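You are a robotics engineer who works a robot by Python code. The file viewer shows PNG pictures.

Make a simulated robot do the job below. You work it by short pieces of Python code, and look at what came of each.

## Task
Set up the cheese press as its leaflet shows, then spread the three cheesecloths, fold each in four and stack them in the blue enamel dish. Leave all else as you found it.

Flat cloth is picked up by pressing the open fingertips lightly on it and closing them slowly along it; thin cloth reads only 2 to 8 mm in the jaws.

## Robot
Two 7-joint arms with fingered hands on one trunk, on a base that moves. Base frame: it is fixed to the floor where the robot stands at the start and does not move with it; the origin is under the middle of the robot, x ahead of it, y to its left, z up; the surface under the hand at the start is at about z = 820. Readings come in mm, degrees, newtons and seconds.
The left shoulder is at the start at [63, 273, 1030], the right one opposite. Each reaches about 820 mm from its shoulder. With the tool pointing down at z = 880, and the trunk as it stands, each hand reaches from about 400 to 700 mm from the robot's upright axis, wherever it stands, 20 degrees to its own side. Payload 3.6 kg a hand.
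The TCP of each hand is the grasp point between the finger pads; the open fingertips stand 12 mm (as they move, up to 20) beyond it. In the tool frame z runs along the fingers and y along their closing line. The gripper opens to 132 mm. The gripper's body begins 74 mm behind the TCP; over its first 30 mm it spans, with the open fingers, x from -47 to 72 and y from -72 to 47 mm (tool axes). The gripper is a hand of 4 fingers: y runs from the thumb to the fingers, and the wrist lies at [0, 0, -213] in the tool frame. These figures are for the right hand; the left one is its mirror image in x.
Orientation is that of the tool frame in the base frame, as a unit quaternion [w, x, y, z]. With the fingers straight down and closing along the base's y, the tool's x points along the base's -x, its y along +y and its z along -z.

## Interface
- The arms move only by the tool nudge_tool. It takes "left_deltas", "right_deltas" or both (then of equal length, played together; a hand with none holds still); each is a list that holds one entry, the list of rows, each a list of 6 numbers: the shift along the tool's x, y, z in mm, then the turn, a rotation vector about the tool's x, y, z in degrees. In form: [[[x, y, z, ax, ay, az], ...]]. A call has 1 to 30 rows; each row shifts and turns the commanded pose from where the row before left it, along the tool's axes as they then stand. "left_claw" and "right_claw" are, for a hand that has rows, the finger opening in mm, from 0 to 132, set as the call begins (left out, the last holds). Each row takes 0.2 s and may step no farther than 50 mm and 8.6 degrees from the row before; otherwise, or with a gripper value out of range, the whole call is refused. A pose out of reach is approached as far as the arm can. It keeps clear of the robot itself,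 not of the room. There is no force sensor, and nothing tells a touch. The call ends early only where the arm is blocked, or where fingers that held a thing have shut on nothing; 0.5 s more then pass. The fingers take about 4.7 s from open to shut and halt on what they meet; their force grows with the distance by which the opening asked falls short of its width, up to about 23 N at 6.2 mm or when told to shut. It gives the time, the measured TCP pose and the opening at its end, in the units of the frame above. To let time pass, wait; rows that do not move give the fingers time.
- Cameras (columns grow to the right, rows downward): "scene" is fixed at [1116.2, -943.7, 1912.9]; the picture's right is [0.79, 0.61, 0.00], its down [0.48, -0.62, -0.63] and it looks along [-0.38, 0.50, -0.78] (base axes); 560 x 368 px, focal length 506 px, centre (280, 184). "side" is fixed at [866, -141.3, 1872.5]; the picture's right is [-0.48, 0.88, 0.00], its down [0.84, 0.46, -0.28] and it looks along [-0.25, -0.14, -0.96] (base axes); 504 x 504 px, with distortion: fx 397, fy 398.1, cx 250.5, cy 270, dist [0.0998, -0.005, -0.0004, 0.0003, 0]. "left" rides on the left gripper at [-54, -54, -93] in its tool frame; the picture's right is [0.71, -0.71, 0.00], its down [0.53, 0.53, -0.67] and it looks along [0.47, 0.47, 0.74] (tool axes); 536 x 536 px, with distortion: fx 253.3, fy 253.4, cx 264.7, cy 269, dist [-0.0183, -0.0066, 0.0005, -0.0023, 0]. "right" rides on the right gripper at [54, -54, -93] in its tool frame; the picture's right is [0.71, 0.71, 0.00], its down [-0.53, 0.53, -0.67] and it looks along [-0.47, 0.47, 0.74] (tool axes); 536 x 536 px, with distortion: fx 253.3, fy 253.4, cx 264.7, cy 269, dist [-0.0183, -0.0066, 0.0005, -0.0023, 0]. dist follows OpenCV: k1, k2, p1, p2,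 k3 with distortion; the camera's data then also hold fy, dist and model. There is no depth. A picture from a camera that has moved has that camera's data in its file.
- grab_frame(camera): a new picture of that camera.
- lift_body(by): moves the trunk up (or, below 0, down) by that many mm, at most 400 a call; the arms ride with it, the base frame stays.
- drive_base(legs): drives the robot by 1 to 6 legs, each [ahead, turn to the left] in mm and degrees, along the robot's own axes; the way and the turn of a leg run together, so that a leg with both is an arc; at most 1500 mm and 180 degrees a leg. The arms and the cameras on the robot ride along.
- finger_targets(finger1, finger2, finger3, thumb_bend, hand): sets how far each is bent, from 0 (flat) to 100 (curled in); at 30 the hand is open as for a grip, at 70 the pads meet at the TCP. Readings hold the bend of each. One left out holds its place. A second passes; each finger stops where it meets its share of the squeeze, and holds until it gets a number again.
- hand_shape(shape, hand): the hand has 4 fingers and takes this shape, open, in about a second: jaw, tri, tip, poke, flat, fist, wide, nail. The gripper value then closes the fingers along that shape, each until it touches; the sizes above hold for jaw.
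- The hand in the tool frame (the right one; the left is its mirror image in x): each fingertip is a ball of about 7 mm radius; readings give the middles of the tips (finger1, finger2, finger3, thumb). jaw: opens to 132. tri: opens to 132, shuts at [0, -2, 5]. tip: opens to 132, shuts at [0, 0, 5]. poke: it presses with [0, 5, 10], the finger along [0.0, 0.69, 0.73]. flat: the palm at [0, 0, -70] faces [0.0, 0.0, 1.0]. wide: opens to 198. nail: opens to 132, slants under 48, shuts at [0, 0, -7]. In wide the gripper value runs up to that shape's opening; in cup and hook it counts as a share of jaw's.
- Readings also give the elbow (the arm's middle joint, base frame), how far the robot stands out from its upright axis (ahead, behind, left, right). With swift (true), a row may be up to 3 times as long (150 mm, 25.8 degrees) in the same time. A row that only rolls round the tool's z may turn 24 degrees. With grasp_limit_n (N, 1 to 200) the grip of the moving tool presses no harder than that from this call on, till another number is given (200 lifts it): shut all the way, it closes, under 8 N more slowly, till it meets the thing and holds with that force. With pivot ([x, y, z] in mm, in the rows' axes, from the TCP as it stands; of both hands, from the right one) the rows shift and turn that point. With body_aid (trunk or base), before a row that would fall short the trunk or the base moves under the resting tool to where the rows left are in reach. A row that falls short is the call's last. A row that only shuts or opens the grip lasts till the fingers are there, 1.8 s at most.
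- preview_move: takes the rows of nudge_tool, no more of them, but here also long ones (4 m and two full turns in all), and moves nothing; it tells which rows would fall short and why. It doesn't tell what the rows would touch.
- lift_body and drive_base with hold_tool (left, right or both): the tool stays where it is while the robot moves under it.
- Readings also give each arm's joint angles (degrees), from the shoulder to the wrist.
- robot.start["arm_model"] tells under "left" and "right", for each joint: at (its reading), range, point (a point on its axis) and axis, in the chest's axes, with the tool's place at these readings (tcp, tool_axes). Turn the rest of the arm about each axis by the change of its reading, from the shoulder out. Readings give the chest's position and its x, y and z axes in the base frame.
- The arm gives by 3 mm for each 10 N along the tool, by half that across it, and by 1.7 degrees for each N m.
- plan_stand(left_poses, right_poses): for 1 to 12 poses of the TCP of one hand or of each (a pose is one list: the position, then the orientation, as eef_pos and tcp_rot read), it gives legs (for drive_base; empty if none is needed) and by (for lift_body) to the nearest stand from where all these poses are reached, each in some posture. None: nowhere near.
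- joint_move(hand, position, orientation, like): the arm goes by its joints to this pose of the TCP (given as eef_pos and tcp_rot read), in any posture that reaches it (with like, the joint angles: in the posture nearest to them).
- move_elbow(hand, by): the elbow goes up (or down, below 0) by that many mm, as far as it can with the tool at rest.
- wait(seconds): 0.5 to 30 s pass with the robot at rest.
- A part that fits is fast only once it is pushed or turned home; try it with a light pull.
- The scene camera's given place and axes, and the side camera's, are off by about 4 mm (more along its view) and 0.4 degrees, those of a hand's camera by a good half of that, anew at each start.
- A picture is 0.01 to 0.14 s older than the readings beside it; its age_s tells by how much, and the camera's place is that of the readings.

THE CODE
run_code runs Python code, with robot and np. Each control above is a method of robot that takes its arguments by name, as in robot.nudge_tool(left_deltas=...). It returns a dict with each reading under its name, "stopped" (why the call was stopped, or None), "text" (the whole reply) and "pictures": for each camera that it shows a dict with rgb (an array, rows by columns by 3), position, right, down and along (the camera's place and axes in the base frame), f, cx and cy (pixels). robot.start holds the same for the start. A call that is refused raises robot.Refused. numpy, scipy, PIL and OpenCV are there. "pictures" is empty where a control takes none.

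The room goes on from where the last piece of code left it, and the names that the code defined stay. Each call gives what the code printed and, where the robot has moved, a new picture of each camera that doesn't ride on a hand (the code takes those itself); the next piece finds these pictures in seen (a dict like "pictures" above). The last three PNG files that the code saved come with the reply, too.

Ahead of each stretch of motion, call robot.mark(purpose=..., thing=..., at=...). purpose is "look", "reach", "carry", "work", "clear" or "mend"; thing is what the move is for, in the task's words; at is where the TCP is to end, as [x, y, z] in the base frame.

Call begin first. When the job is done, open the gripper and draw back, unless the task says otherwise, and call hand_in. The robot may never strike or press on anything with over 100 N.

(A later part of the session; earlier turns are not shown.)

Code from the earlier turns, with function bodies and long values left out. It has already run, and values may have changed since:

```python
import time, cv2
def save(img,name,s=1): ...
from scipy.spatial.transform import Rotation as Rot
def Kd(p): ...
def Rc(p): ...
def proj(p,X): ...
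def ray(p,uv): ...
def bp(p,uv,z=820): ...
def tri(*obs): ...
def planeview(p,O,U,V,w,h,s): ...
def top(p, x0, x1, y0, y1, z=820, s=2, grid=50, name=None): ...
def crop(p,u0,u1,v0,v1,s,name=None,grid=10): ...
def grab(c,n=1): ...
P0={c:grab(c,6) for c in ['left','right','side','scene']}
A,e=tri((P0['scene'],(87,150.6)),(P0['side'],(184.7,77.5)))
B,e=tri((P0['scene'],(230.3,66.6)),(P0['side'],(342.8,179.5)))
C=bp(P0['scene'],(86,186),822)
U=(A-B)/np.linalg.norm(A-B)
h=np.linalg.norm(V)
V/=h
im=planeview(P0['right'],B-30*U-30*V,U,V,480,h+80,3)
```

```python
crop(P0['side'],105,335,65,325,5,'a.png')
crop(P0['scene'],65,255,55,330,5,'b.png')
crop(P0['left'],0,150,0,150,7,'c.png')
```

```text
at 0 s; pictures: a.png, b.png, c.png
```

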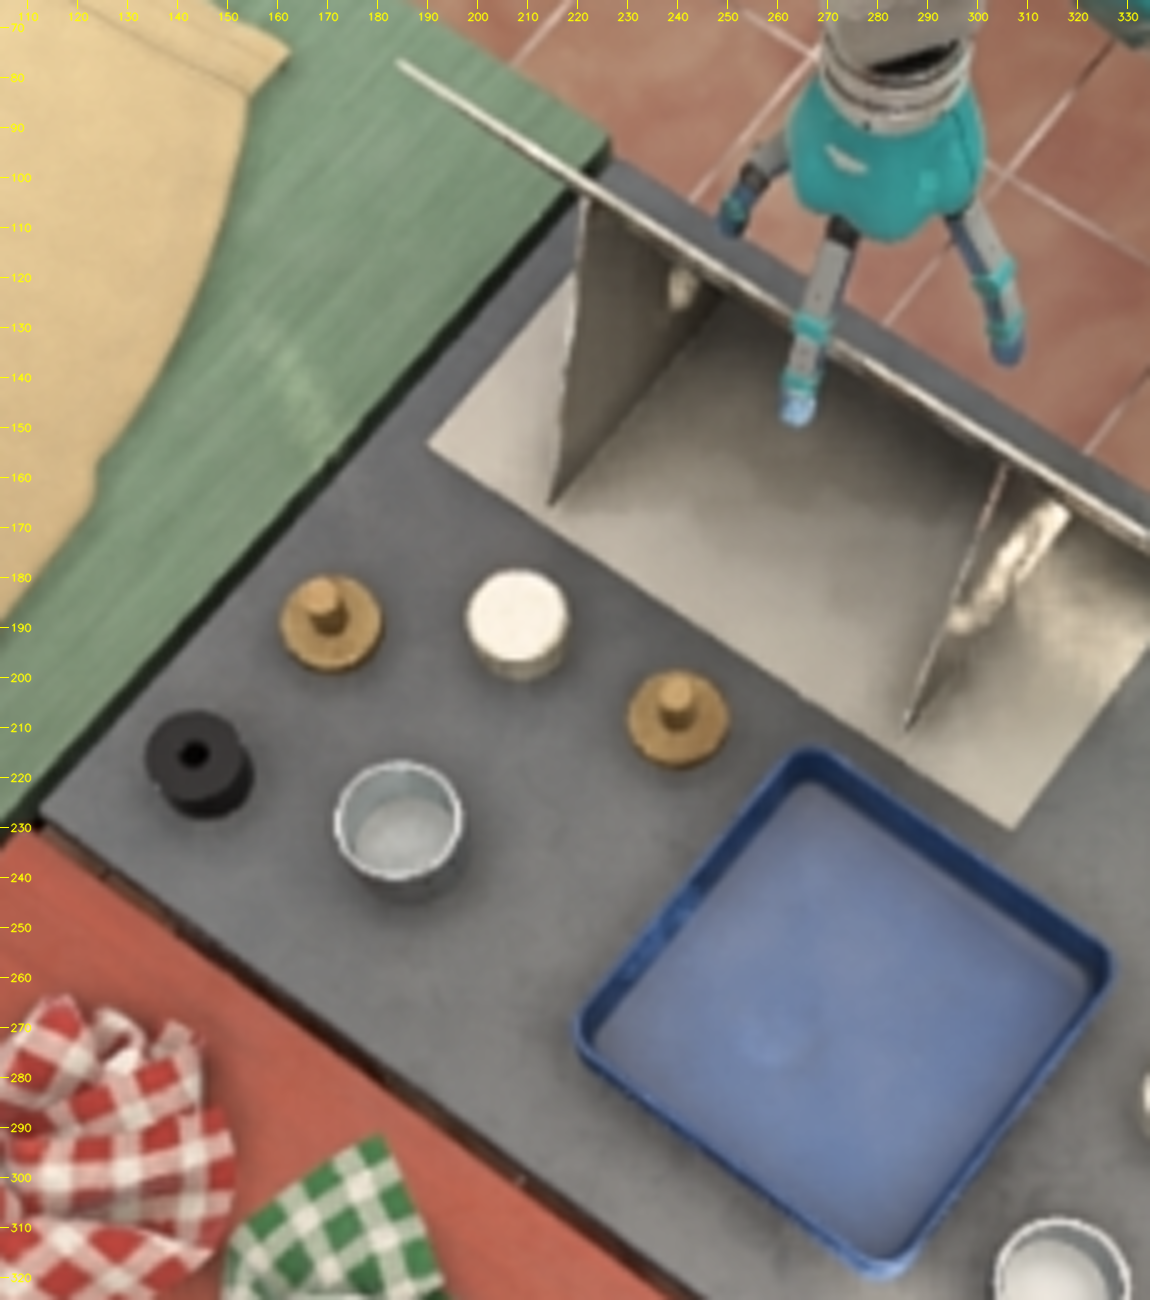

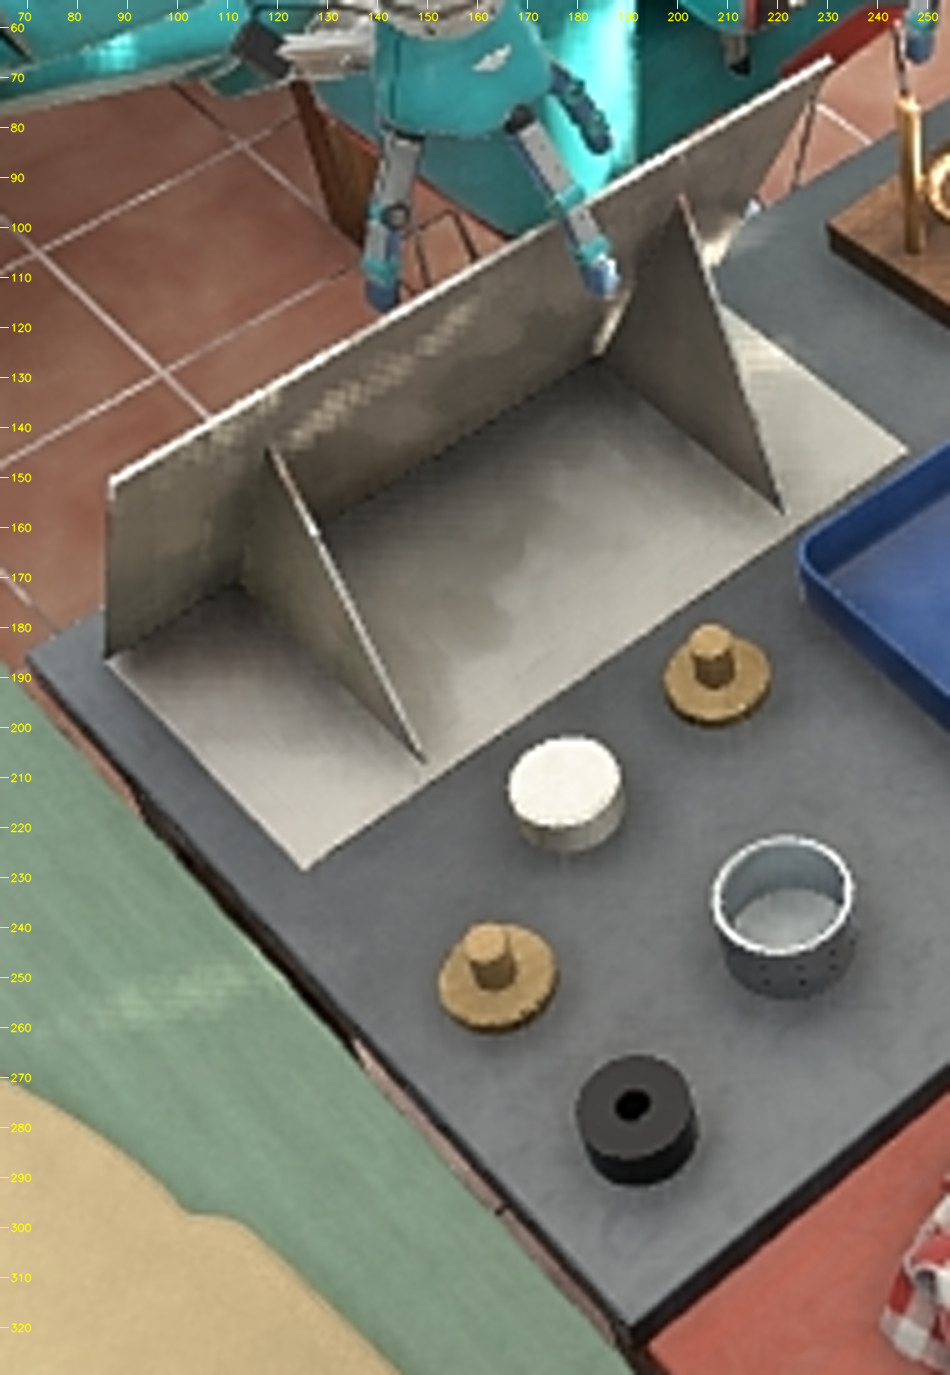

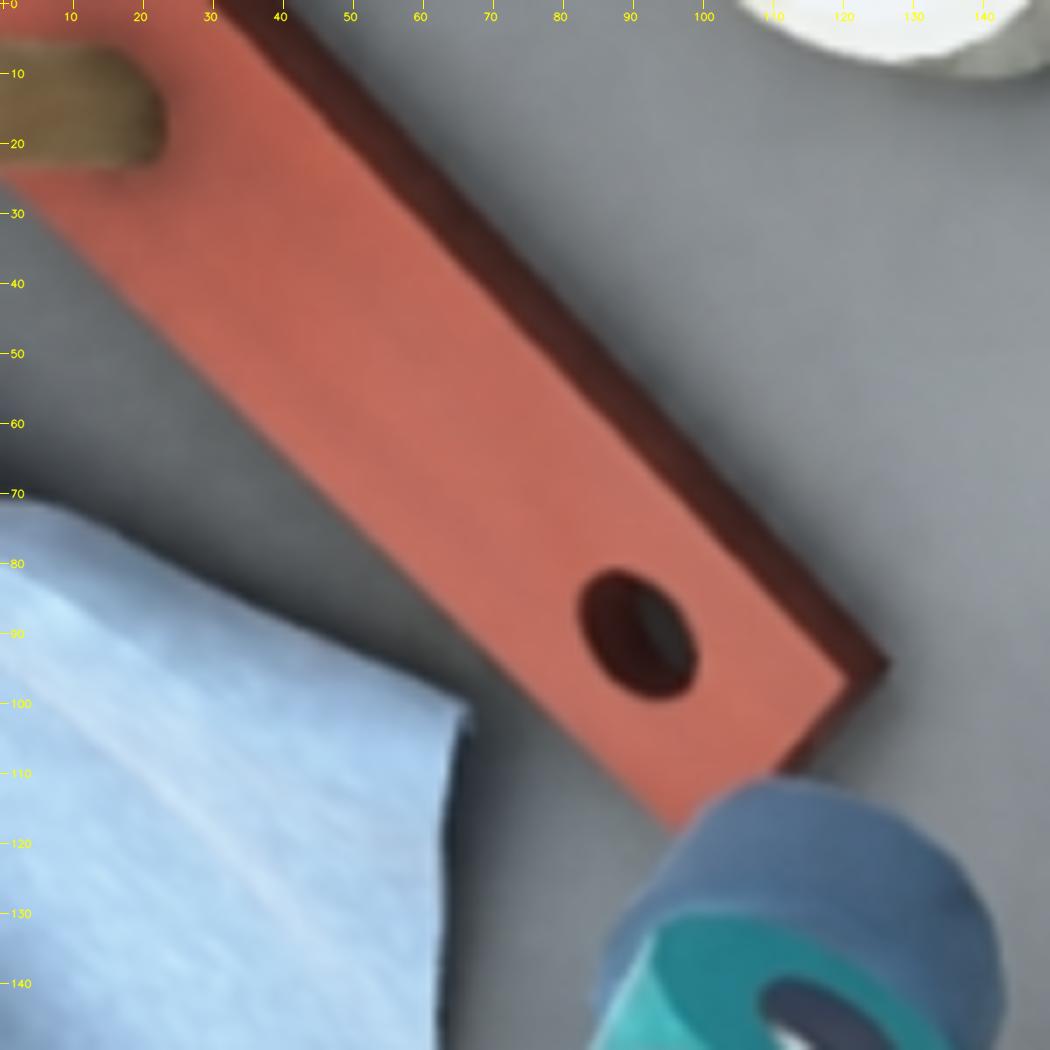

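```python
from scipy.optimize import least_squares
def cc(u0,v0,s): return lambda X,Y:(u0+X/s-.5,v0+Y/s-.5)
A1=cc(295,185,7);B1=cc(220,30,8);C1=cc(120,30,5);C2=cc(0,0,7);A2=cc(105,65,5);B2=cc(65,55,5)
obs={
'ringR':dict(side=A1(627,322),scene=B1(350,497),left=C1(764,694)),
'ringL':dict(side=A1(840,439),scene=B1(503,388),left=C1(468,945)),
'postL':dict(side=A1(1158,440),scene=B1(626,88)),
'postR':dict(scene=B1(213,367),left=C1(1220,678)),
'holeN':dict(side=A1(604,787),scene=B1(801,615),left=C2(638,635)),
'holeF':dict(side=A1(262,1286),scene=B1(1258,934)),
'pegN':dict(side=A1(531,917),scene=B1(943,637)),
'pegF':dict(side=A1(392,1117),scene=B1(1124,764)),
'curdA':dict(side=A1(348,698),scene=B1(689,756)),
'mouldA':dict(side=A1(157,960),scene=B1(945,914)),
'weightA':dict(side=A1(991,881),scene=B1(932,384)),
'boardFR':dict(side=A1(342,335),scene=B1(302,697),left=C1(948,68)),
'boardFL':dict(side=A1(972,686),scene=B1(760,366)),
'folA':dict(side=A2(677,693),scene=B2(711,641)),
'folB':dict(side=A2(322,598),scene=B2(487,942)),
'curdB':dict(side=A2(517,616),scene=B2(565,782)),
'mouldB':dict(side=A2(399,820),scene=B2(783,895)),
'weightB':dict(side=A2(195,755),scene=B2(633,1105)),
'plate1':dict(side=A2(427,443),scene=B2(303,869)),
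'plate2':dict(side=A2(1012,830),scene=B2(908,451)),
'tabc':dict(side=A2(40,808),scene=B2(632,1327)),
'leafR':dict(side=A2(398,63),scene=B2(111,484)),
'rf3':dict(side=A2(797,408),scene=B2(600,277)),
'rf2':dict(side=A2(1006,347),scene=B2(596,135)),
'rth':dict(side=A2(733,222),scene=B2(382,292)),
'lf1':dict(side=A1(638,350),scene=B1(525,258)),
'lth':dict(side=A1(518,68),scene=B1(229,278)),
}
def q2R(q): return Rot.from_quat([q[1],q[2],q[3],q[0]]).as_matrix()
def R2q(R):
    q=Rot.from_matrix(R).as_quat(); return [q[3],q[0],q[1],q[2]]
S=robot.start
def tips(S,h): return np.array(S[h+'_eef_pos'])+np.array(S[h+'_fingertips'])@q2R(S[h+'_tcp_rot']).T
tr=tips(S,'right');tl=tips(S,'left')
known={'rf3':tr[2],'rf2':tr[1],'rth':tr[3],'lf1':tl[0],'lth':tl[3]}
def adj(p,x):
    p=dict(p);R=Rot.from_rotvec(np.radians(x[3:6])).as_matrix()
    p['position']=p['position']+x[:3]
    for k in['right','down','along']:p[k]=R@p[k]
    return p
names=list(obs);cams=['side','scene','left']
X0=np.array([tri(*[(P0[c],uv) for c,uv in obs[n].items()])[0] for n in names])
def res(x):
    ps={c:adj(P0[c],x[6*i:6*i+6]) for i,c in enumerate(cams)}
    X=x[18:].reshape(-1,3);r=[]
    for n,Xn in zip(names,X):
        for c,uv in obs[n].items(): r+=list((proj(ps[c],Xn)-uv)/(0.8 if n in known else 0.35))
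        if n in known: r+=list((Xn-known[n])/3.5)
    r+=[(X[names.index('tabc')][2]-820)/2,(X[names.index('plate1')][2]-822)/2,(X[names.index('plate2')][2]-822)/2]
    for a,b in [('ringR','ringL'),('postR','postL'),('holeN','holeF'),('curdA','curdB'),('mouldA','mouldB'),('weightA','weightB'),('folA','folB'),('pegN','pegF'),('boardFR','boardFL')]:
        r.append((X[names.index(a)][2]-X[names.index(b)][2])/0.3)
    r+=list(x[0:3]/4)+list(x[3:6]/.3)+list(x[6:9]/4)+list(x[9:12]/.3)+list(x[12:15]/3)+list(x[15:18]/.3)
    return np.array(r)
o=least_squares(res,np.r_[np.zeros(18),X0.ravel()],loss='soft_l1')
print(np.round(o.x[:18].reshape(3,6),2),np.sqrt(np.mean(o.fun**2)))
OB={n:X for n,X in zip(names,o.x[18:].reshape(-1,3))}
for n in names: print(n,np.round(OB[n],1),np.round(OB[n]-known[n],1) if n in known else '')
CAL={'side':o.x[0:6],'scene':o.x[6:12]}
for a,b in [('ringR','ringL'),('postR','postL'),('holeN','holeF'),('pegN','pegF')]:
    d=OB[b]-OB[a];print(a,b,np.linalg.norm(d),np.degrees(np.arctan2(d[1],d[0])),(OB[a]+OB[b])/2)
```

```text
[[-0.36  2.23  3.32  0.05 -0.21 -0.26]
 [ 2.11 -1.12 -2.64 -0.   -0.41  0.28]
 [ 0.89  0.78 -2.68 -0.05  0.2  -0.12]] 0.4987053148234492
ringR [334.9 -17.6 855.3] 
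ringL [341.4  73.3 855.3] 
postL [344.9 144.4 958.8] 
postR [325.8 -84.2 958.8] 
holeN [501.4  54.6 837.6] 
holeF [728.7  18.7 837.6] 
pegN [570.7  43.3 873.5] 
pegF [659.4  28.9 873.5] 
curdA [519.7 -45.3 849. ] 
mouldA [647.  -66.6 865.4] 
weightA [472.2 186.  850.8] 
boardFR [ 385.5 -108.3  846.4] 
boardFL [405.8 155.3 846.4] 
folA [ 451.5 -398.3  863. ] 
folB [ 495.5 -602.   863. ] 
curdB [ 447.6 -505.3  849. ] 
mouldB [ 590.7 -494.5  865.4] 
weightB [ 607.1 -618.4  850.8] 
plate1 [ 365.1 -617.2  823.3] 
plate2 [ 418.5 -200.8  822.5] 
tabc [ 669.9 -690.4  819.7] 
leafR [ 323.8 -611.6 1083.4] 
rf3 [ 379.8 -368.5 1061.5] [ 0.4  1.1 -1.1]
rf2 [ 306.6 -296.7 1063. ] [-1.1  1.   1.8]
rth [ 306.9 -441.8 1062.1] [-0.9  0.8 -0.1]
lf1 [ 428.1  -28.4 1022.5] [-0.8 -2.8 -1. ]
lth [ 355.7 -103.1 1024.5] [-0.1 -3.1 -0.8]
ringR ringL 91.1042235061868 85.9195837871086 [338.17905325  27.8431452  855.30883452]
postR postL 229.44312166684045 85.23489543357496 [335.33033131  30.07730042 958.7631807 ]
holeN holeF 230.13764451242957 -8.99035682401981 [615.09293382  36.65207656 837.58519864]
pegN pegF 89.86235020757174 -9.237706875173194 [615.09433668  36.11004034 873.4871419 ]
at 0 s; pictures: none, as the robot has not moved
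```

```python
_grab0=grab
def grab(c,n=1):
    p=_grab0(c,n)
    return adj(p,CAL[c]) if c in CAL else p
sd=adj(P0['side'],CAL['side']);sc=adj(P0['scene'],CAL['scene'])
def plane(p,a,b):
    v=ray(p,[a,b]);n=np.cross(v[0],v[1]);n/=np.linalg.norm(n);return n,n@p['position']
p1=plane(sc,B2(111,482),B2(830,60));p2=plane(P0['right'],(0,212),(270,366));p3=plane(sd,A2(398,63),A2(1140,532))
for pa,pb in[(p1,p2),(p1,p3),(p2,p3)]:
    out=[]
    for y in(-610,-370,-190):
        out.append(np.round(np.linalg.solve([pa[0],pb[0],[0,1,0]],[pa[1],pb[1],y])))
    print(out)
for uv in[B2(111,482),B2(830,60)]:
    v=ray(sc,uv)[0];t=(p2[1]-p2[0]@sc['position'])/(p2[0]@v);print(sc['position']+t*v)
print(bp(sc,B2(107,660),822))
AM=robot.start['arm_model']
def chestT(S): return np.array(S['chest position'],float),np.array(S['chest axes'],float).T
def fk(h,q,full=False):
    m=AM[h];R=np.eye(3);t=np.zeros(3);pts=[];axs=[]
    for i in range(7):
        a=np.array(m['axis'][i]);p=np.array(m['point'][i])
        pts.append(R@p+t);axs.append(R@a)
        Ri=Rot.from_rotvec(a/np.linalg.norm(a)*np.radians(q[i]-m['at'][i])).as_matrix()
        t=R@(p-Ri@p)+t;R=R@Ri
    P=R@np.array(m['tcp'])+t;Rt=R@np.array(m['tool_axes']).T
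    return (P,Rt,np.array(pts),np.array(axs)) if full else (P,Rt)
c,Rch=chestT(S)
for h in['left','right']:
    P,Rt,pts,axs=fk(h,S[h+'_joint angles'],True)
    print(c+Rch@P,np.round(c+pts@Rch.T))
```

```text
[array([ 331., -610., 1091.]), array([ 354., -370., 1084.]), array([ 372., -190., 1078.])]
[array([ 326., -610., 1086.]), array([ 356., -370., 1085.]), array([ 378., -190., 1084.])]
[array([ 330., -610., 1092.]), array([ 355., -370., 1084.]), array([ 374., -190., 1077.])]
[ 330.51404321 -614.16768621 1091.38315899]
[ 372.16816872 -189.97718546 1078.15952445]
[ 175.35619932 -591.12118959  822.        ]
[ 354.75426988  -26.88070072 1031.3377127 ] [[  43.  214. 1002.]
 [  63.  273. 1030.]
 [ 145.  277. 1075.]
 [ 335.  257. 1185.]
 [ 358.  168. 1214.]
 [ 355.  -25. 1244.]
 [ 355.  -26. 1189.]]
[ 306.50326433 -369.82096335 1068.88341955] [[  43. -215. 1002.]
 [  54. -271. 1038.]
 [  63. -357. 1075.]
 [ 104. -548. 1176.]
 [ 177. -504. 1222.]
 [ 305. -368. 1282.]
 [ 305. -369. 1227.]]
at 0 s; pictures: none, as the robot has not moved
```

```python
def Rdown(yaw=0):  # yaw=0: tool x -> -x, y -> +y
    return Rot.from_euler('z',yaw,degrees=True).as_matrix()@np.diag([-1.,1,-1])
def pose(p,R): return [float(v) for v in p]+[float(v) for v in R2q(R)]
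rp=[pose((590,-494,850),Rdown(0)),pose((607,-618,840),Rdown(0)),pose((447,-505,840),Rdown(0)),pose((451,-398,855),Rdown(0)),pose((335,-17,880),Rdown(45)),pose((341,73,910),Rdown(45))]
lp=[pose((647,-66,850),Rdown(0)),pose((341,73,880),Rdown(0)),pose((472,186,840),Rdown(0)),pose((615,36,830),Rdown(0))]
for kw in [dict(right_poses=rp),dict(left_poses=lp),dict(left_poses=lp,right_poses=rp)]:
    try:
        r=robot.plan_stand(**kw);print(r['text'])
    except Exception as e: print(e)
crop(P0['side'],230,504,0,260,4.5,'a.png',grid=20)
crop(P0['scene'],0,300,0,130,5,'b.png',grid=20)
import inspect
print([m for m in dir(robot) if not m.startswith('_')])
```

```text
legs: [[0.0, -45.0], [106.1, 0.0], [0.0, 60.0]]
by: 100.0
legs: [[0.0, -30.0]]
by: 0.0
legs: None
by: None
['Refused', 'start']
at 0 s; pictures: scene, side, a.png, b.png
```

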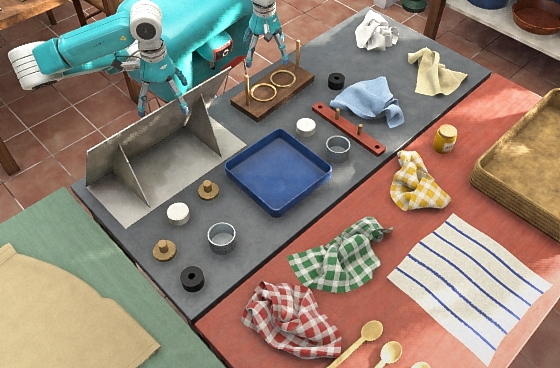

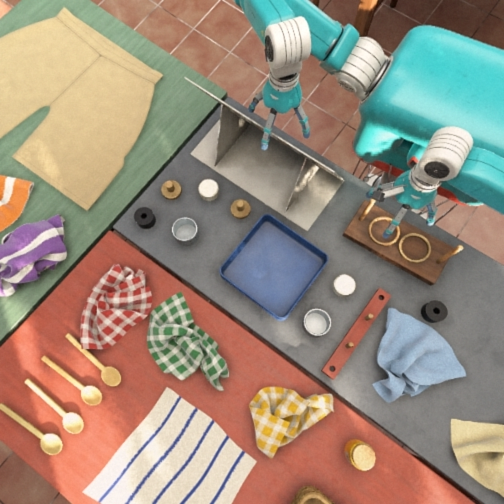

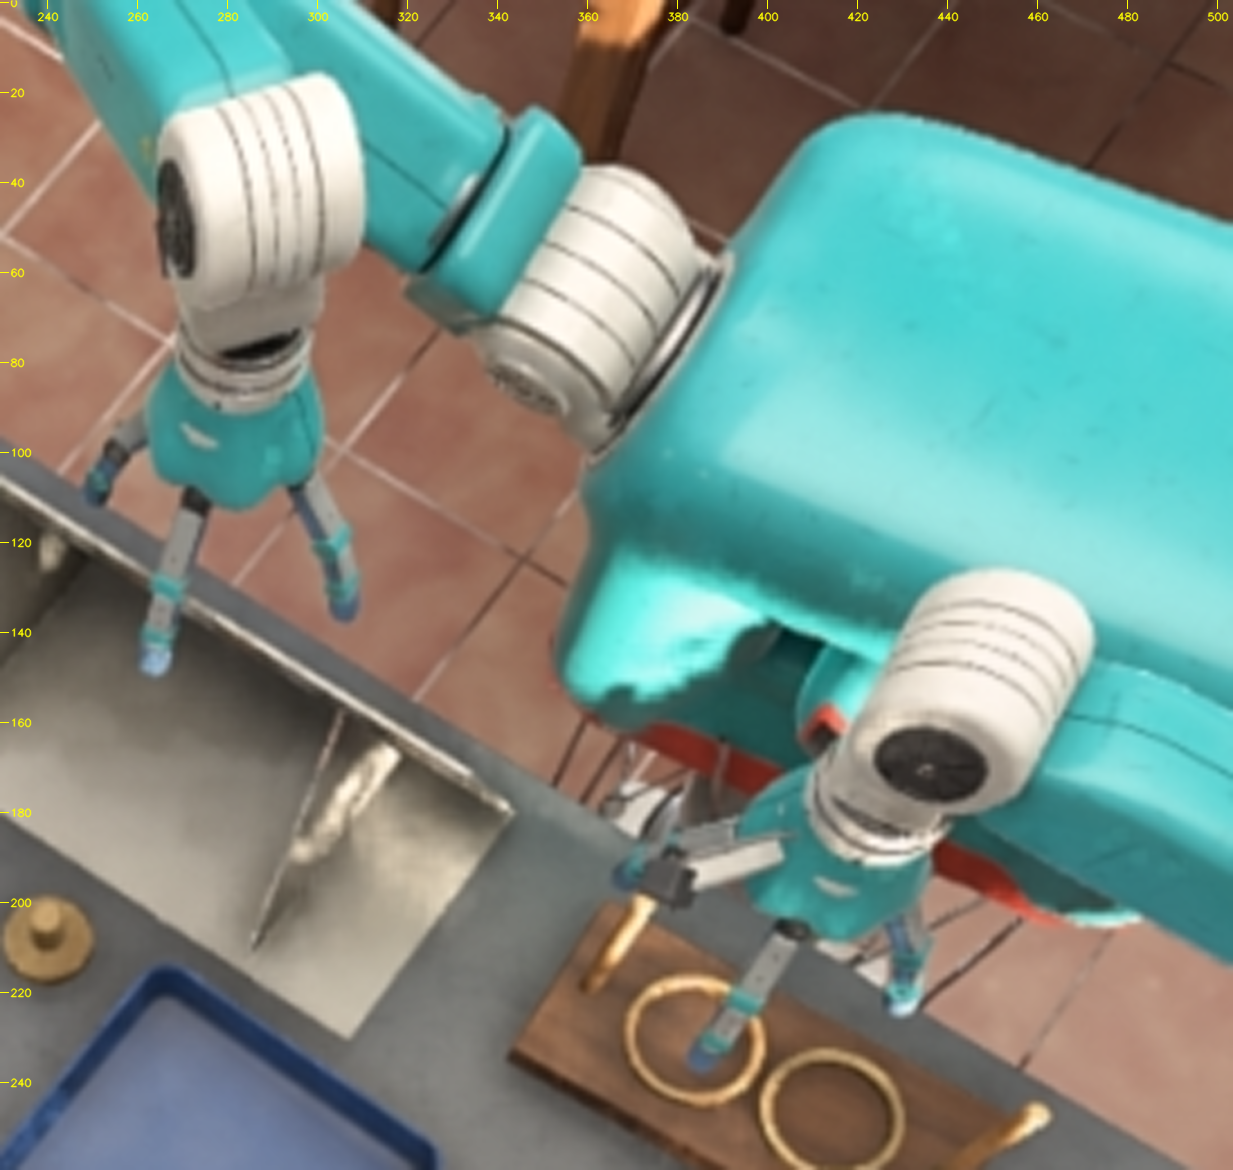

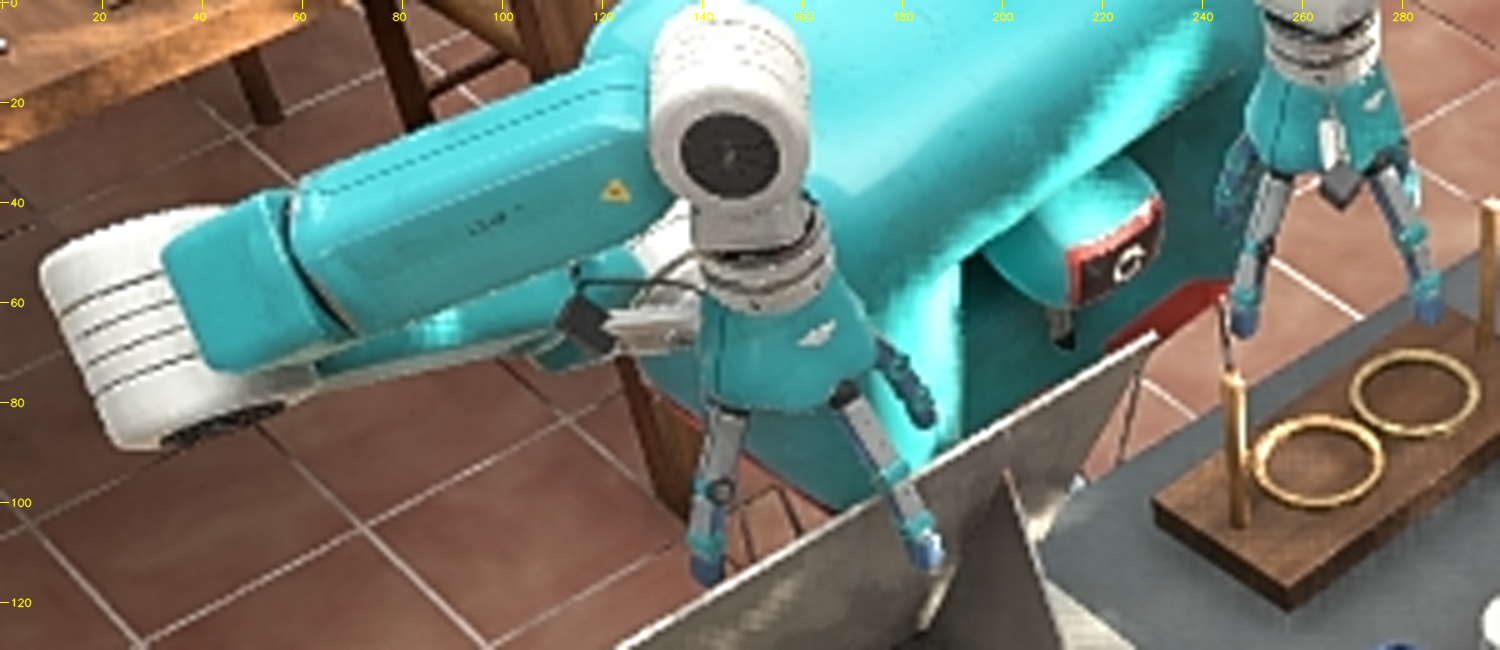

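```python
lf=adj(P0['left'],o.x[12:18])
print(tri((sd,(363.3,158.9)),(lf,(488,183))))
print(tri((sd,(474,204.4)),(lf,(283,298))))
print('lens',tri((sc,(225.3,52.5)),(lf,(362.7,297.5))))
def rows_to(p0,R0,p1,R1):
    return list(R0.T@(np.array(p1,float)-p0))+list(np.degrees(Rot.from_matrix(R0.T@R1).as_rotvec()))
def cur(S,h): return np.array(S[h+'_eef_pos'],float),q2R(S[h+'_tcp_rot'])
def prev(h,poses,S_=None):
    p,R=cur(S_ or S,h);rows=[]
    for p1,R1 in poses:
        rows.append([float(v) for v in rows_to(p,R,p1,R1)]);p,R=np.array(p1,float),R1
    r=robot.preview_move(**{h+'_deltas':[rows]});return r
r=prev('left',[((520,-45,1000),Rdown(0)),((520,-45,840),Rdown(0))]);print(r['text']);print(r.keys())
r=prev('left',[((341,73,1030),Rdown(45)),((341,73,875),Rdown(45))]);print(r['text'])
r=prev('left',[((600,-66,1000),Rdown(0)),((647,-66,850),Rdown(0))]);print(r['text'])
```

```text
(array([ 203.33729059, -156.59457387,  909.7657905 ]), [array([-1.6,  1. ]), array([-0.3,  5.3])])
(array([ 60.1095237 , 203.61448561, 722.65690787]), [array([ 0. , -0.1]), array([-0.1, -0.1])])
lens (array([172.65389845,  -6.22088292, 923.12310726]), [array([-0.1, -0.3]), array([-0.3, -1. ])])
every row is in reach
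left fingertips at the last pose, as now bent (base frame): [[592.0, -45.0, 836.0], [519.0, 28.0, 836.0], [446.0, -45.0, 836.0], [519.0, -118.0, 836.0]]
dict_keys(['stopped', 'text', 'every row is in reach', 'left fingertips at the last pose, as now bent (base frame)', 'pictures'])
every row is in reach
left fingertips at the last pose, as now bent (base frame): [[392.0, 125.0, 871.0], [289.0, 125.0, 871.0], [289.0, 22.0, 871.0], [392.0, 22.0, 871.0]]
left hand would fall short: row 1, 2 (row 1: the arm would meet the robot's body; short by 95.0 mm and 0.0 degrees; no clear posture reaches the last pose from here; it does with the base 200.0 mm ahead and 0.0 to the left; with body_aid the robot looks for a place from which the rows are in reach)
left fingertips at the last pose, as now bent (base frame): [[719.0, -66.0, 846.0], [646.0, 7.0, 846.0], [573.0, -66.0, 846.0], [646.0, -139.0, 846.0]]
at 0 s; pictures: scene, side
```

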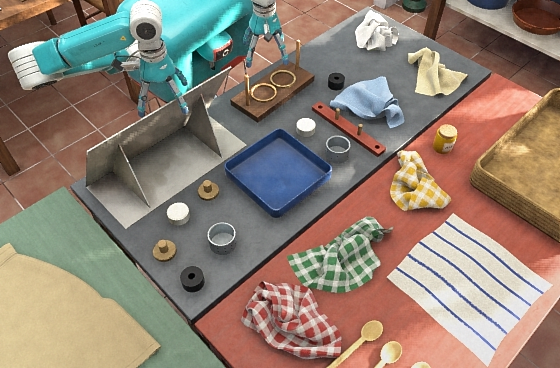

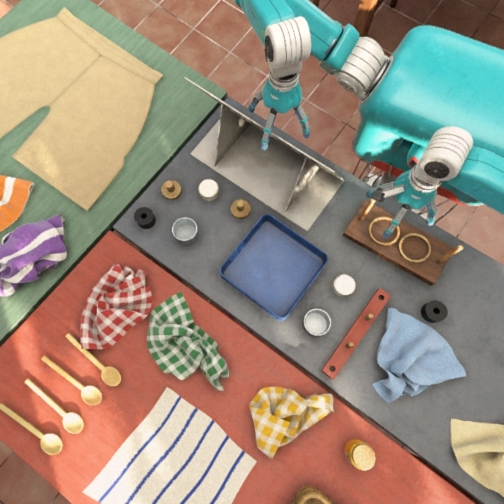

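```python
src='''
import numpy as np
from scipy.spatial.transform import Rotation as Rot
def rodr(a,t):
    c,s=np.cos(t),np.sin(t);x,y,z=a;C=1-c
    return np.array([[c+x*x*C,x*y*C-z*s,x*z*C+y*s],[y*x*C+z*s,c+y*y*C,y*z*C-x*s],[z*x*C-y*s,z*y*C+x*s,c+z*z*C]])
MM={h:dict(ax=np.array(AM[h]['axis'])/np.linalg.norm(AM[h]['axis'],axis=1,keepdims=True),pt=np.array(AM[h]['point']),at=np.array(AM[h]['at']),rg=np.array(AM[h]['range']),tcp=np.array(AM[h]['tcp']),Rt=Rot.from_matrix(np.array(AM[h]['tool_axes']).T).as_matrix()) for h in ('left','right')}
def fk(h,q):
    m=MM[h];R=np.eye(3);t=np.zeros(3);pts=np.zeros((7,3));axs=np.zeros((7,3));d=np.radians(np.asarray(q)-m['at'])
    for i in range(7):
        a=m['ax'][i];p=m['pt'][i]
        pts[i]=R@p+t;axs[i]=R@a
        Ri=rodr(a,d[i]);t=R@(p-Ri@p)+t;R=R@Ri
    return R@m['tcp']+t,R@m['Rt'],pts,axs
def rv(R):
    v=np.array([R[2,1]-R[1,2],R[0,2]-R[2,0],R[1,0]-R[0,1]])/2;s=np.linalg.norm(v);c=(np.trace(R)-1)/2
    if s<1e-6: return v if c>0 else Rot.from_matrix(R).as_rotvec()
    return v/s*np.arctan2(s,c)
def ik(h,q0,P,R,it=40,elz=None):
    q=np.array(q0,float);rg=MM[h]['rg']
    for k in range(it):
        p,Rt,pts,axs=fk(h,q)
        e=np.r_[P-p,200*rv(R@Rt.T)]
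        J=np.r_[np.cross(axs,p-pts).T,200*axs.T]
        if elz is not None:
            je=np.cross(axs,pts[3]-pts)[:,2];je[3:]=0
            w=0.15 if k<it-6 else 0.0
            J=np.r_[J,w*je[None]];e=np.r_[e,w*np.clip(elz-pts[3][2],-60,60)]
        elif np.linalg.norm(e)<0.05: break
        n=np.linalg.norm(e)
        if n>80:e=e*80/n
        dq=J.T@np.linalg.solve(J@J.T+25*np.eye(len(e)),e)
        lock=((q<=rg[:,0]+2.01)&(dq<0))|((q>=rg[:,1]-2.01)&(dq>0))
        if lock.any():
            J=J.copy();J[:,lock]=0;dq=J.T@np.linalg.solve(J@J.T+25*np.eye(len(e)),e)
        q=np.clip(q+np.degrees(dq),rg[:,0]+2,rg[:,1]-2)
    p,Rt,pts,axs=fk(h,q)
    return q,np.linalg.norm(np.r_[P-p,200*rv(R@Rt.T)])
LF_O=np.array([327.,-613,1086]);LF_U=np.array([49.,423,0]);LF_W=np.linalg.norm(LF_U);LF_U/=LF_W
LF_V=np.array([175.,-595,822])-LF_O;LF_V-=LF_U*(LF_V@LF_U);LF_H=np.linalg.norm(LF_V);LF_V/=LF_H
def dleaf(X):
    d=np.atleast_2d(X)-LF_O;u=np.clip(d@LF_U,0,LF_W);v=np.clip(d@LF_V,0,LF_H)
    return np.linalg.norm(d-u[:,None]*LF_U-v[:,None]*LF_V,axis=1)
def spheres(h,q,c,Rch):
    p,Rt,pts,axs=fk(h,q);sx=1 if h=='right' else -1
    X=[];r=[]
    for t in np.linspace(0,1,6): X.append(pts[1]*(1-t)+pts[3]*t);r.append(58)
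    X.append(pts[3]);r.append(75)
    for t in np.linspace(0.1,1,8): X.append(pts[3]*(1-t)+pts[5]*t);r.append(50)
    X.append(pts[5]);r.append(60)
    for z,rr in((-160,42),(-125,50),(-100,50)): X.append(p+Rt[:,2]*z);r.append(rr)
    X.append(p+Rt@np.array([54*sx,-54,-100]));r.append(25)
    return c+np.array(X)@Rch.T,np.array(r)
def clr(h,q,c,Rch):
    X,r=spheres(h,q,c,Rch);return (dleaf(X)-r).min()
def dchest(h,q):
    X,r=spheres(h,q,np.zeros(3),np.eye(3));X=X[3:];r=r[3:]
    lo=np.array([-110,-190,-270]);hi=np.array([135,190,90])
    return (np.linalg.norm(X-np.clip(X,lo,hi),axis=1)-r).min()
def stand(x,y,hd,lift,pitch=6.4):
    Rz=Rot.from_euler('z',hd,degrees=True).as_matrix();Ry=Rot.from_euler('y',pitch,degrees=True).as_matrix()
    return np.array([x,y,788+lift])+Rz@Ry@np.array([0,0,216.]),Rz@Ry
'''
exec(src)
def best(h,st,P,yaws=(0,),q0=None,elz=400):
    c,Rch=st;out=[]
    for yw in yaws:
        q,e=ik(h,MM[h]['at'] if q0 is None else q0,Rch.T@(np.array(P,float)-c),Rch.T@Rdown(yw),it=45,elz=elz)
        out.append((round(e,1),round(clr(h,q,c,Rch)),round(dchest(h,q)),q))
    return out
TR={'mB':(590,-494,850),'wB':(607,-618,838),'cB':(447,-505,838),'fA':(451,-398,853),'fB':(495,-602,853),'rR':(335,-17,878),'rL':(341,73,905),'mA':(647,-66,850),'cA':(520,-45,838)}
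t=time.time()
for stn in [(0,0,25,200),(0,-100,20,200),(0,-150,20,150),(0,-150,20,250),(30,-150,10,200),(-20,-200,25,200),(40,-200,0,200),(0,-200,25,300)]:
    st=stand(*stn);print(stn)
    print('   ',{k:best('right',st,P,(stn[2],))[0][:3] for k,P in TR.items()})
print(time.time()-t)
```

```text
(0, 0, 25, 200)
    {'mB': (np.float64(0.0), 113, 203), 'wB': (np.float64(0.7), -12, 200), 'cB': (np.float64(0.0), 38, 198), 'fA': (np.float64(0.0), 41, 169), 'fB': (np.float64(0.0), 66, 213), 'rR': (np.float64(0.0), 69, 28), 'rL': (np.float64(0.0), 161, 4), 'mA': (np.float64(0.0), 109, 103), 'cA': (np.float64(0.0), 121, 93)}
(0, -100, 20, 200)
    {'mB': (np.float64(0.0), 119, 181), 'wB': (np.float64(0.0), 89, 188), 'cB': (np.float64(0.0), 30, 207), 'fA': (np.float64(0.0), 40, 190), 'fB': (np.float64(0.0), 66, 208), 'rR': (np.float64(0.0), 72, -11), 'rL': (np.float64(0.0), 163, -18), 'mA': (np.float64(0.0), 64, 57), 'cA': (np.float64(0.0), 96, 40)}
(0, -150, 20, 150)
    {'mB': (np.float64(0.0), 91, 177), 'wB': (np.float64(0.0), 74, 189), 'cB': (np.float64(0.0), 21, 207), 'fA': (np.float64(0.0), 40, 180), 'fB': (np.float64(0.0), 45, 209), 'rR': (np.float64(0.0), 72, -2), 'rL': (np.float64(0.0), 159, -18), 'mA': (np.float64(0.0), 11, 44), 'cA': (np.float64(0.0), 75, 21)}
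(0, -150, 20, 250)
    {'mB': (np.float64(0.0), 148, 166), 'wB': (np.float64(0.0), 122, 179), 'cB': (np.float64(0.0), 49, 194), 'fA': (np.float64(0.0), 40, 163), 'fB': (np.float64(0.0), 89, 202), 'rR': (np.float64(0.0), 72, -24), 'rL': (np.float64(0.0), 163, -26), 'mA': (np.float64(55.3), 79, 49), 'cA': (np.float64(0.0), 82, 33)}
(30, -150, 10, 200)
    {'mB': (np.float64(0.0), 122, 142), 'wB': (np.float64(0.0), 100, 161), 'cB': (np.float64(0.0), 42, 176), 'fA': (np.float64(0.0), 40, 133), 'fB': (np.float64(0.0), 75, 189), 'rR': (np.float64(0.0), 79, -35), 'rL': (np.float64(0.0), 160, -51), 'mA': (np.float64(32.6), 9, 20), 'cA': (np.float64(0.0), 62, 7)}
(-20, -200, 25, 200)
    {'mB': (np.float64(0.0), 121, 174), 'wB': (np.float64(0.0), 104, 189), 'cB': (np.float64(0.0), 45, 201), 'fA': (np.float64(0.0), 40, 167), 'fB': (np.float64(0.0), 76, 208), 'rR': (np.float64(0.0), 69, -16), 'rL': (np.float64(0.0), 153, -19), 'mA': (np.float64(199.9), -71, 23), 'cA': (np.float64(0.0), 64, 33)}
(40, -200, 0, 200)
    {'mB': (np.float64(0.0), 121, 93), 'wB': (np.float64(0.0), 93, 120), 'cB': (np.float64(0.0), 46, 119), 'fA': (np.float64(0.0), 40, 66), 'fB': (np.float64(0.0), 81, 143), 'rR': (np.float64(0.0), 85, -50), 'rL': (np.float64(349.3), 218, -23), 'mA': (np.float64(318.8), -40, 19), 'cA': (np.float64(20.9), 3, -15)}
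(0, -200, 25, 300)
    {'mB': (np.float64(0.0), 167, 165), 'wB': (np.float64(0.0), 156, 181), 'cB': (np.float64(0.0), 52, 185), 'fA': (np.float64(0.0), 40, 153), 'fB': (np.float64(0.0), 104, 200), 'rR': (np.float64(11.7), 71, -9), 'rL': (np.float64(0.0), 161, -16), 'mA': (np.float64(126.3), 124, 62), 'cA': (np.float64(0.0), 71, 32)}
0.6002678871154785
at 0 s; pictures: none, as the robot has not moved
```

```python
TR={'mB':(590,-494,850),'wB':(607,-618,838),'cB':(447,-505,838),'fA':(451,-398,853),'fB':(495,-602,853),'rR':(335,-17,878),'rL':(341,73,880),'mA':(647,-66,850),'bar':(615,36,830),'wA':(472,186,838)}
def evalst(stn,yw=-49.5,verbose=False):
    st=stand(*stn);r={}
    for k,P in TR.items():
        e,cl,dc,q=best('right',st,P,(yw if k not in('cB','fA','fB') else yw+49.5,))[0]
        r[k]=(float(e),cl,dc,round(q[3]))
        if verbose: print(k,e,cl,dc,np.round(q))
    sc_=min(min(v[1]-20 for v in r.values()),min(v[2] for v in r.values()),min((v[3]-25)*2 for v in r.values()))-10*max(v[0] for v in r.values())
    return sc_,r
out=[]
for x in(-60,-40,-20,0):
  for y in(-90,-60,-30,0):
    for hd in(20,28,36,44):
      for lift in(150,200,250,300):
        s_,r=evalst((x,y,hd,lift));out.append((s_,(x,y,hd,lift),r))
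out.sort(key=lambda a:-a[0])
for a in out[:8]:print(a)
evalst(out[0][1],verbose=True);
```

```text
(21.0, (-40, -90, 44, 150), {'mB': (0.0, 88, 202, 87), 'wB': (0.0, 49, 219, 54), 'cB': (0.0, 42, 192, 116), 'fA': (0.0, 41, 176, 129), 'fB': (0.0, 76, 200, 89), 'rR': (0.0, 116, 80, 136), 'rL': (0.0, 139, 45, 118), 'mA': (0.0, 76, 144, 81), 'bar': (0.0, 71, 111, 72), 'wA': (0.0, 101, 47, 70)})
(20.0, (-20, -90, 44, 300), {'mB': (0.0, 162, 218, 77), 'wB': (0.0, 85, 217, 35), 'cB': (0.0, 52, 220, 102), 'fA': (0.0, 40, 215, 116), 'fB': (0.0, 94, 220, 77), 'rR': (0.0, 116, 68, 121), 'rL': (0.0, 204, 38, 105), 'mA': (0.0, 167, 135, 68), 'bar': (0.0, 147, 103, 56), 'wA': (0.0, 167, 49, 51)})
(20.0, (-20, -60, 36, 150), {'mB': (0.0, 93, 197, 84), 'wB': (0.0, 47, 216, 53), 'cB': (0.0, 40, 191, 115), 'fA': (0.0, 41, 169, 127), 'fB': (0.0, 74, 203, 89), 'rR': (0.0, 116, 53, 135), 'rL': (0.0, 147, 21, 117), 'mA': (0.0, 78, 124, 79), 'bar': (0.0, 71, 90, 71), 'wA': (0.0, 105, 26, 69)})
(20.0, (0, -90, 44, 300), {'mB': (0.0, 169, 219, 82), 'wB': (0.0, 113, 220, 45), 'cB': (0.0, 52, 221, 105), 'fA': (0.0, 40, 215, 119), 'fB': (0.0, 97, 219, 80), 'rR': (0.0, 116, 58, 123), 'rL': (0.0, 204, 29, 107), 'mA': (0.0, 173, 135, 74), 'bar': (0.0, 156, 103, 62), 'wA': (0.0, 171, 46, 56)})
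(19.0, (-60, -90, 36, 200), {'mB': (0.0, 116, 207, 75), 'wB': (0.0, 41, 215, 38), 'cB': (0.0, 42, 199, 105), 'fA': (0.0, 41, 170, 116), 'fB': (0.0, 73, 212, 81), 'rR': (0.0, 116, 51, 121), 'rL': (0.0, 189, 19, 103), 'mA': (0.0, 93, 112, 56), 'bar': (0.0, 64, 83, 41), 'wA': (0.0, 114, 34, 39)})
(19.0, (-40, -60, 36, 200), {'mB': (0.0, 116, 210, 77), 'wB': (0.0, 39, 218, 36), 'cB': (0.0, 42, 204, 106), 'fA': (0.0, 41, 178, 118), 'fB': (0.0, 75, 214, 81), 'rR': (0.0, 116, 56, 129), 'rL': (0.0, 182, 20, 112), 'mA': (0.0, 104, 122, 68), 'bar': (0.0, 91, 92, 59), 'wA': (0.0, 132, 37, 59)})
(18.0, (-40, -90, 36, 150), {'mB': (0.0, 78, 214, 86), 'wB': (0.0, 54, 213, 54), 'cB': (0.0, 40, 188, 115), 'fA': (0.0, 41, 162, 125), 'fB': (0.0, 73, 202, 91), 'rR': (0.0, 116, 49, 127), 'rL': (0.0, 158, 18, 108), 'mA': (0.0, 73, 114, 69), 'bar': (0.0, 59, 83, 57), 'wA': (0.0, 97, 28, 53)})
(18.0, (0, -30, 36, 150), {'mB': (0.0, 87, 201, 85), 'wB': (0.0, 38, 220, 51), 'cB': (0.0, 40, 193, 113), 'fA': (0.0, 41, 175, 128), 'fB': (0.0, 74, 204, 85), 'rR': (0.0, 116, 55, 142), 'rL': (0.0, 133, 24, 125), 'mA': (0.0, 77, 136, 88), 'bar': (0.0, 74, 99, 82), 'wA': (0.0, 110, 26, 81)})
mB 0.0 88 202 [-19. 122. -50.  87. 162. -35. -56.]
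wB 0.0 49 219 [-29. 104. -39.  54. 161. -52. -71.]
cB 0.0 42 192 [  16.  129.  -96.  116.  162.  -14. -117.]
fA 0.0 41 176 [-16. 137. -56. 129. 162.  -5. -99.]
fB 0.0 76 200 [  46.  125. -124.   89.  162.  -33. -126.]
rR 0.0 116 80 [ 131.   41. -145.  136.   83.  -25.  106.]
rL 0.0 139 45 [ 134.   27. -145.  118.  127.  -21.   71.]
mA 0.0 76 144 [ 108.   64. -145.   81.  134.  -43.   11.]
bar 0.0 71 111 [ 107.   47. -145.   72.  143.  -42.   16.]
wA 0.0 101 47 [ 114.   22. -145.   70.  153.  -42.   33.]
at 0 s; pictures: none, as the robot has not moved
```

```python
qn=np.array([90,60,-90,90,-20,30,0.])
def evalst(stn,yw=-49.5,verbose=False,elz=40):
    st=stand(*stn);r={}
    for k,P in TR.items():
        e,cl,dc,q=best('right',st,P,(yw if k not in('cB','fA','fB') else yw+49.5,),q0=qn,elz=elz)[0]
        r[k]=(float(e),cl,dc,round(q[3]))
        if verbose: print(k,e,cl,dc,np.round(q))
    sc_=min(min(v[1]-15 for v in r.values()),min(v[2] for v in r.values()),min((v[3]-25)*2 for v in r.values()))-10*max(v[0] for v in r.values())
    return sc_,r
out=[]
for x in(-40,-20,0,20):
  for y in(-120,-90,-60,-30,0):
    for hd in(20,28,36,44):
      for lift in(200,250,300,350):
        s_,r=evalst((x,y,hd,lift));out.append((s_,(x,y,hd,lift),r))
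out.sort(key=lambda a:-a[0])
for a in out[:8]:print(a)
evalst(out[0][1],verbose=True);
print()
evalst((0,-50,35,290),verbose=True);
```

```text
(25.0, (0, -90, 36, 250), {'mB': (0.0, 130, 220, 87), 'wB': (0.0, 113, 213, 56), 'cB': (0.0, 50, 215, 112), 'fA': (0.0, 40, 220, 123), 'fB': (0.0, 95, 217, 90), 'rR': (0.0, 83, 101, 124), 'rL': (0.0, 116, 82, 105), 'mA': (0.0, 121, 135, 71), 'bar': (0.0, 116, 80, 57), 'wA': (0.0, 130, 27, 48)})
(25.0, (0, -60, 36, 250), {'mB': (0.0, 129, 221, 83), 'wB': (0.0, 98, 215, 46), 'cB': (0.0, 50, 214, 107), 'fA': (0.0, 40, 215, 123), 'fB': (0.0, 94, 218, 84), 'rR': (0.0, 87, 83, 129), 'rL': (0.0, 118, 91, 112), 'mA': (0.0, 122, 146, 76), 'bar': (0.0, 118, 100, 64), 'wA': (0.0, 139, 43, 60)})
(25.0, (20, -60, 36, 250), {'mB': (0.0, 132, 221, 87), 'wB': (0.0, 109, 217, 54), 'cB': (0.0, 51, 213, 110), 'fA': (0.0, 40, 213, 125), 'fB': (0.0, 99, 217, 87), 'rR': (0.0, 94, 67, 130), 'rL': (0.0, 121, 86, 113), 'mA': (0.0, 121, 150, 81), 'bar': (0.0, 120, 106, 70), 'wA': (0.0, 132, 45, 64)})
(25.0, (20, -60, 36, 300), {'mB': (0.0, 168, 212, 80), 'wB': (0.0, 119, 214, 42), 'cB': (0.0, 52, 219, 103), 'fA': (0.0, 40, 220, 119), 'fB': (0.0, 105, 220, 80), 'rR': (0.0, 113, 78, 123), 'rL': (0.0, 173, 68, 107), 'mA': (0.0, 170, 122, 73), 'bar': (0.0, 154, 85, 61), 'wA': (0.0, 169, 30, 54)})
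(25.0, (20, -30, 36, 250), {'mB': (0.0, 130, 221, 82), 'wB': (0.0, 91, 218, 42), 'cB': (0.0, 51, 214, 105), 'fA': (0.0, 40, 212, 122), 'fB': (0.0, 101, 217, 79), 'rR': (0.0, 98, 50, 135), 'rL': (0.0, 123, 95, 119), 'mA': (0.0, 121, 160, 85), 'bar': (0.0, 121, 120, 76), 'wA': (0.0, 132, 63, 74)})
(24.0, (20, -90, 36, 250), {'mB': (0.0, 131, 221, 91), 'wB': (0.0, 121, 214, 62), 'cB': (0.0, 52, 213, 114), 'fA': (0.0, 40, 219, 126), 'fB': (0.0, 100, 215, 93), 'rR': (0.0, 90, 85, 125), 'rL': (0.0, 118, 76, 107), 'mA': (0.0, 120, 139, 77), 'bar': (0.0, 118, 89, 64), 'wA': (0.0, 133, 24, 53)})
(24.0, (20, -90, 44, 350), {'mB': (0.0, 183, 215, 77), 'wB': (0.0, 131, 212, 37), 'cB': (0.0, 52, 222, 99), 'fA': (0.0, 40, 213, 113), 'fB': (0.0, 107, 219, 76), 'rR': (0.0, 116, 54, 116), 'rL': (0.0, 204, 48, 100), 'mA': (0.0, 204, 129, 71), 'bar': (0.0, 181, 96, 56), 'wA': (0.0, 186, 39, 46)})
(22.0, (-20, -90, 36, 250), {'mB': (0.0, 127, 219, 82), 'wB': (0.0, 102, 212, 48), 'cB': (0.0, 46, 216, 110), 'fA': (0.0, 37, 220, 120), 'fB': (0.0, 87, 218, 85), 'rR': (0.0, 78, 114, 122), 'rL': (0.0, 117, 86, 104), 'mA': (0.0, 118, 128, 65), 'bar': (0.0, 107, 80, 49), 'wA': (0.0, 128, 30, 42)})
mB 0.0 130 220 [ 10. 101. -59.  87. 113. -37. -22.]
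wB 0.0 113 213 [  57.   88. -143.   56.    9.   39.   94.]
cB 0.0 50 215 [  51.  111. -124.  112. -102.   11.  141.]
fA 0.0 40 220 [-40.  98.  -8. 123.  65. -40. -20.]
fB 0.0 95 217 [ 13. 109. -89.  90. -20.  20.  59.]
rR 0.0 83 101 [  90.   40. -111.  124.   66.  -58.  104.]
rL 0.0 116 82 [  93.   29. -107.  105.   80.  -57.   93.]
mA 0.0 121 135 [  87.   52. -120.   71.  113.  -45.   23.]
bar 0.0 116 80 [  96.   26. -145.   57.  150.  -39.   13.]
wA 0.0 130 27 [ 100.    2. -145.   48.  154.  -44.   32.]

mB 0.0 156 210 [  65.   90. -138.   75.  162.  -24.  -61.]
wB 0.0 74 210 [  31.   77. -120.   28.    8.   51.   95.]
cB 0.0 52 217 [  58.  100. -140.  100.   16.    2.   26.]
fA 0.0 40 221 [ -2. 102. -57. 116.  62. -27. -18.]
fB 0.0 100 219 [  45.   97. -134.   75.   16.   25.   27.]
rR 0.0 105 86 [  92.   37. -124.  124.   56.  -48.  112.]
rL 0.0 161 79 [  94.   27. -118.  108.   74.  -48.  100.]
mA 0.0 158 122 [  91.   45. -141.   69.  136.  -32.    8.]
bar 0.0 142 86 [  91.   27. -145.   57.  148.  -35.   11.]
wA 0.0 167 33 [  97.    4. -145.   54.  149.  -37.   34.]
at 0 s; pictures: none, as the robot has not moved
```

```python
print('leg behind',bp(sc,(137,102),0),bp(sd,(359,35),0))
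robot.mark(purpose='reach',thing='cheese press parts behind the leaflet',at=[307,-370,1317])
S=robot.lift_body(by=250)
print(S['text'])
pl=grab('left',4);pr=grab('right',4)
save(pl['rgb'],'l.png',2);save(pr['rgb'],'r.png',2)
```

```text
leg behind [-795.23612734  233.72298459    0.        ] [-1122.3215991   -519.90575043     0.        ]
time_s: 3.6
left_eef_pos: [355.8, -26.5, 1278.4]
left_tcp_rot: [-0.001, -0.004, 1.0, -0.003]
left_opening: 131.8
left_shape: jaw
left_bend: [30.0, 30.0, 30.0, 30.0]
left_fingertips: [[-73.5, 0.5, 5.6], [0.4, 73.3, 5.3], [73.0, -0.2, 4.9], [0.2, -73.4, 4.3]]
left_joint angles: [113.7, 25.4, -63.0, 84.5, -65.9, 102.8, -0.9]
left_elbow: [322.0, 252.1, 1417.1]
right_eef_pos: [307.8, -370.2, 1316.0]
right_tcp_rot: [0.004, 0.0, 1.0, -0.003]
right_opening: 131.8
right_shape: jaw
right_bend: [30.0, 30.0, 30.0, 30.0]
right_fingertips: [[71.7, 0.0, 5.2], [-0.1, 71.9, 5.3], [-72.0, 0.1, 4.9], [-0.5, -73.0, 5.1]]
right_joint angles: [99.2, 94.9, -55.5, 113.7, 125.3, -114.8, -38.8]
right_elbow: [128.1, -553.0, 1394.0]
trunk travel left (down, up): [-530.0, 146.0]
robot x, y, heading: [-0.8, 2.2, -0.0]
stands out: [430.0, 260.0, 340.0, 620.0]
chest position: [2.4, -0.0, 1252.8]
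chest axes: [[1.0, 0.0001, -0.0069], [-0.0001, 1.0, 0.0001], [0.0069, -0.0001, 1.0]]
at 4 s; pictures: scene, side, l.png, r.png
```

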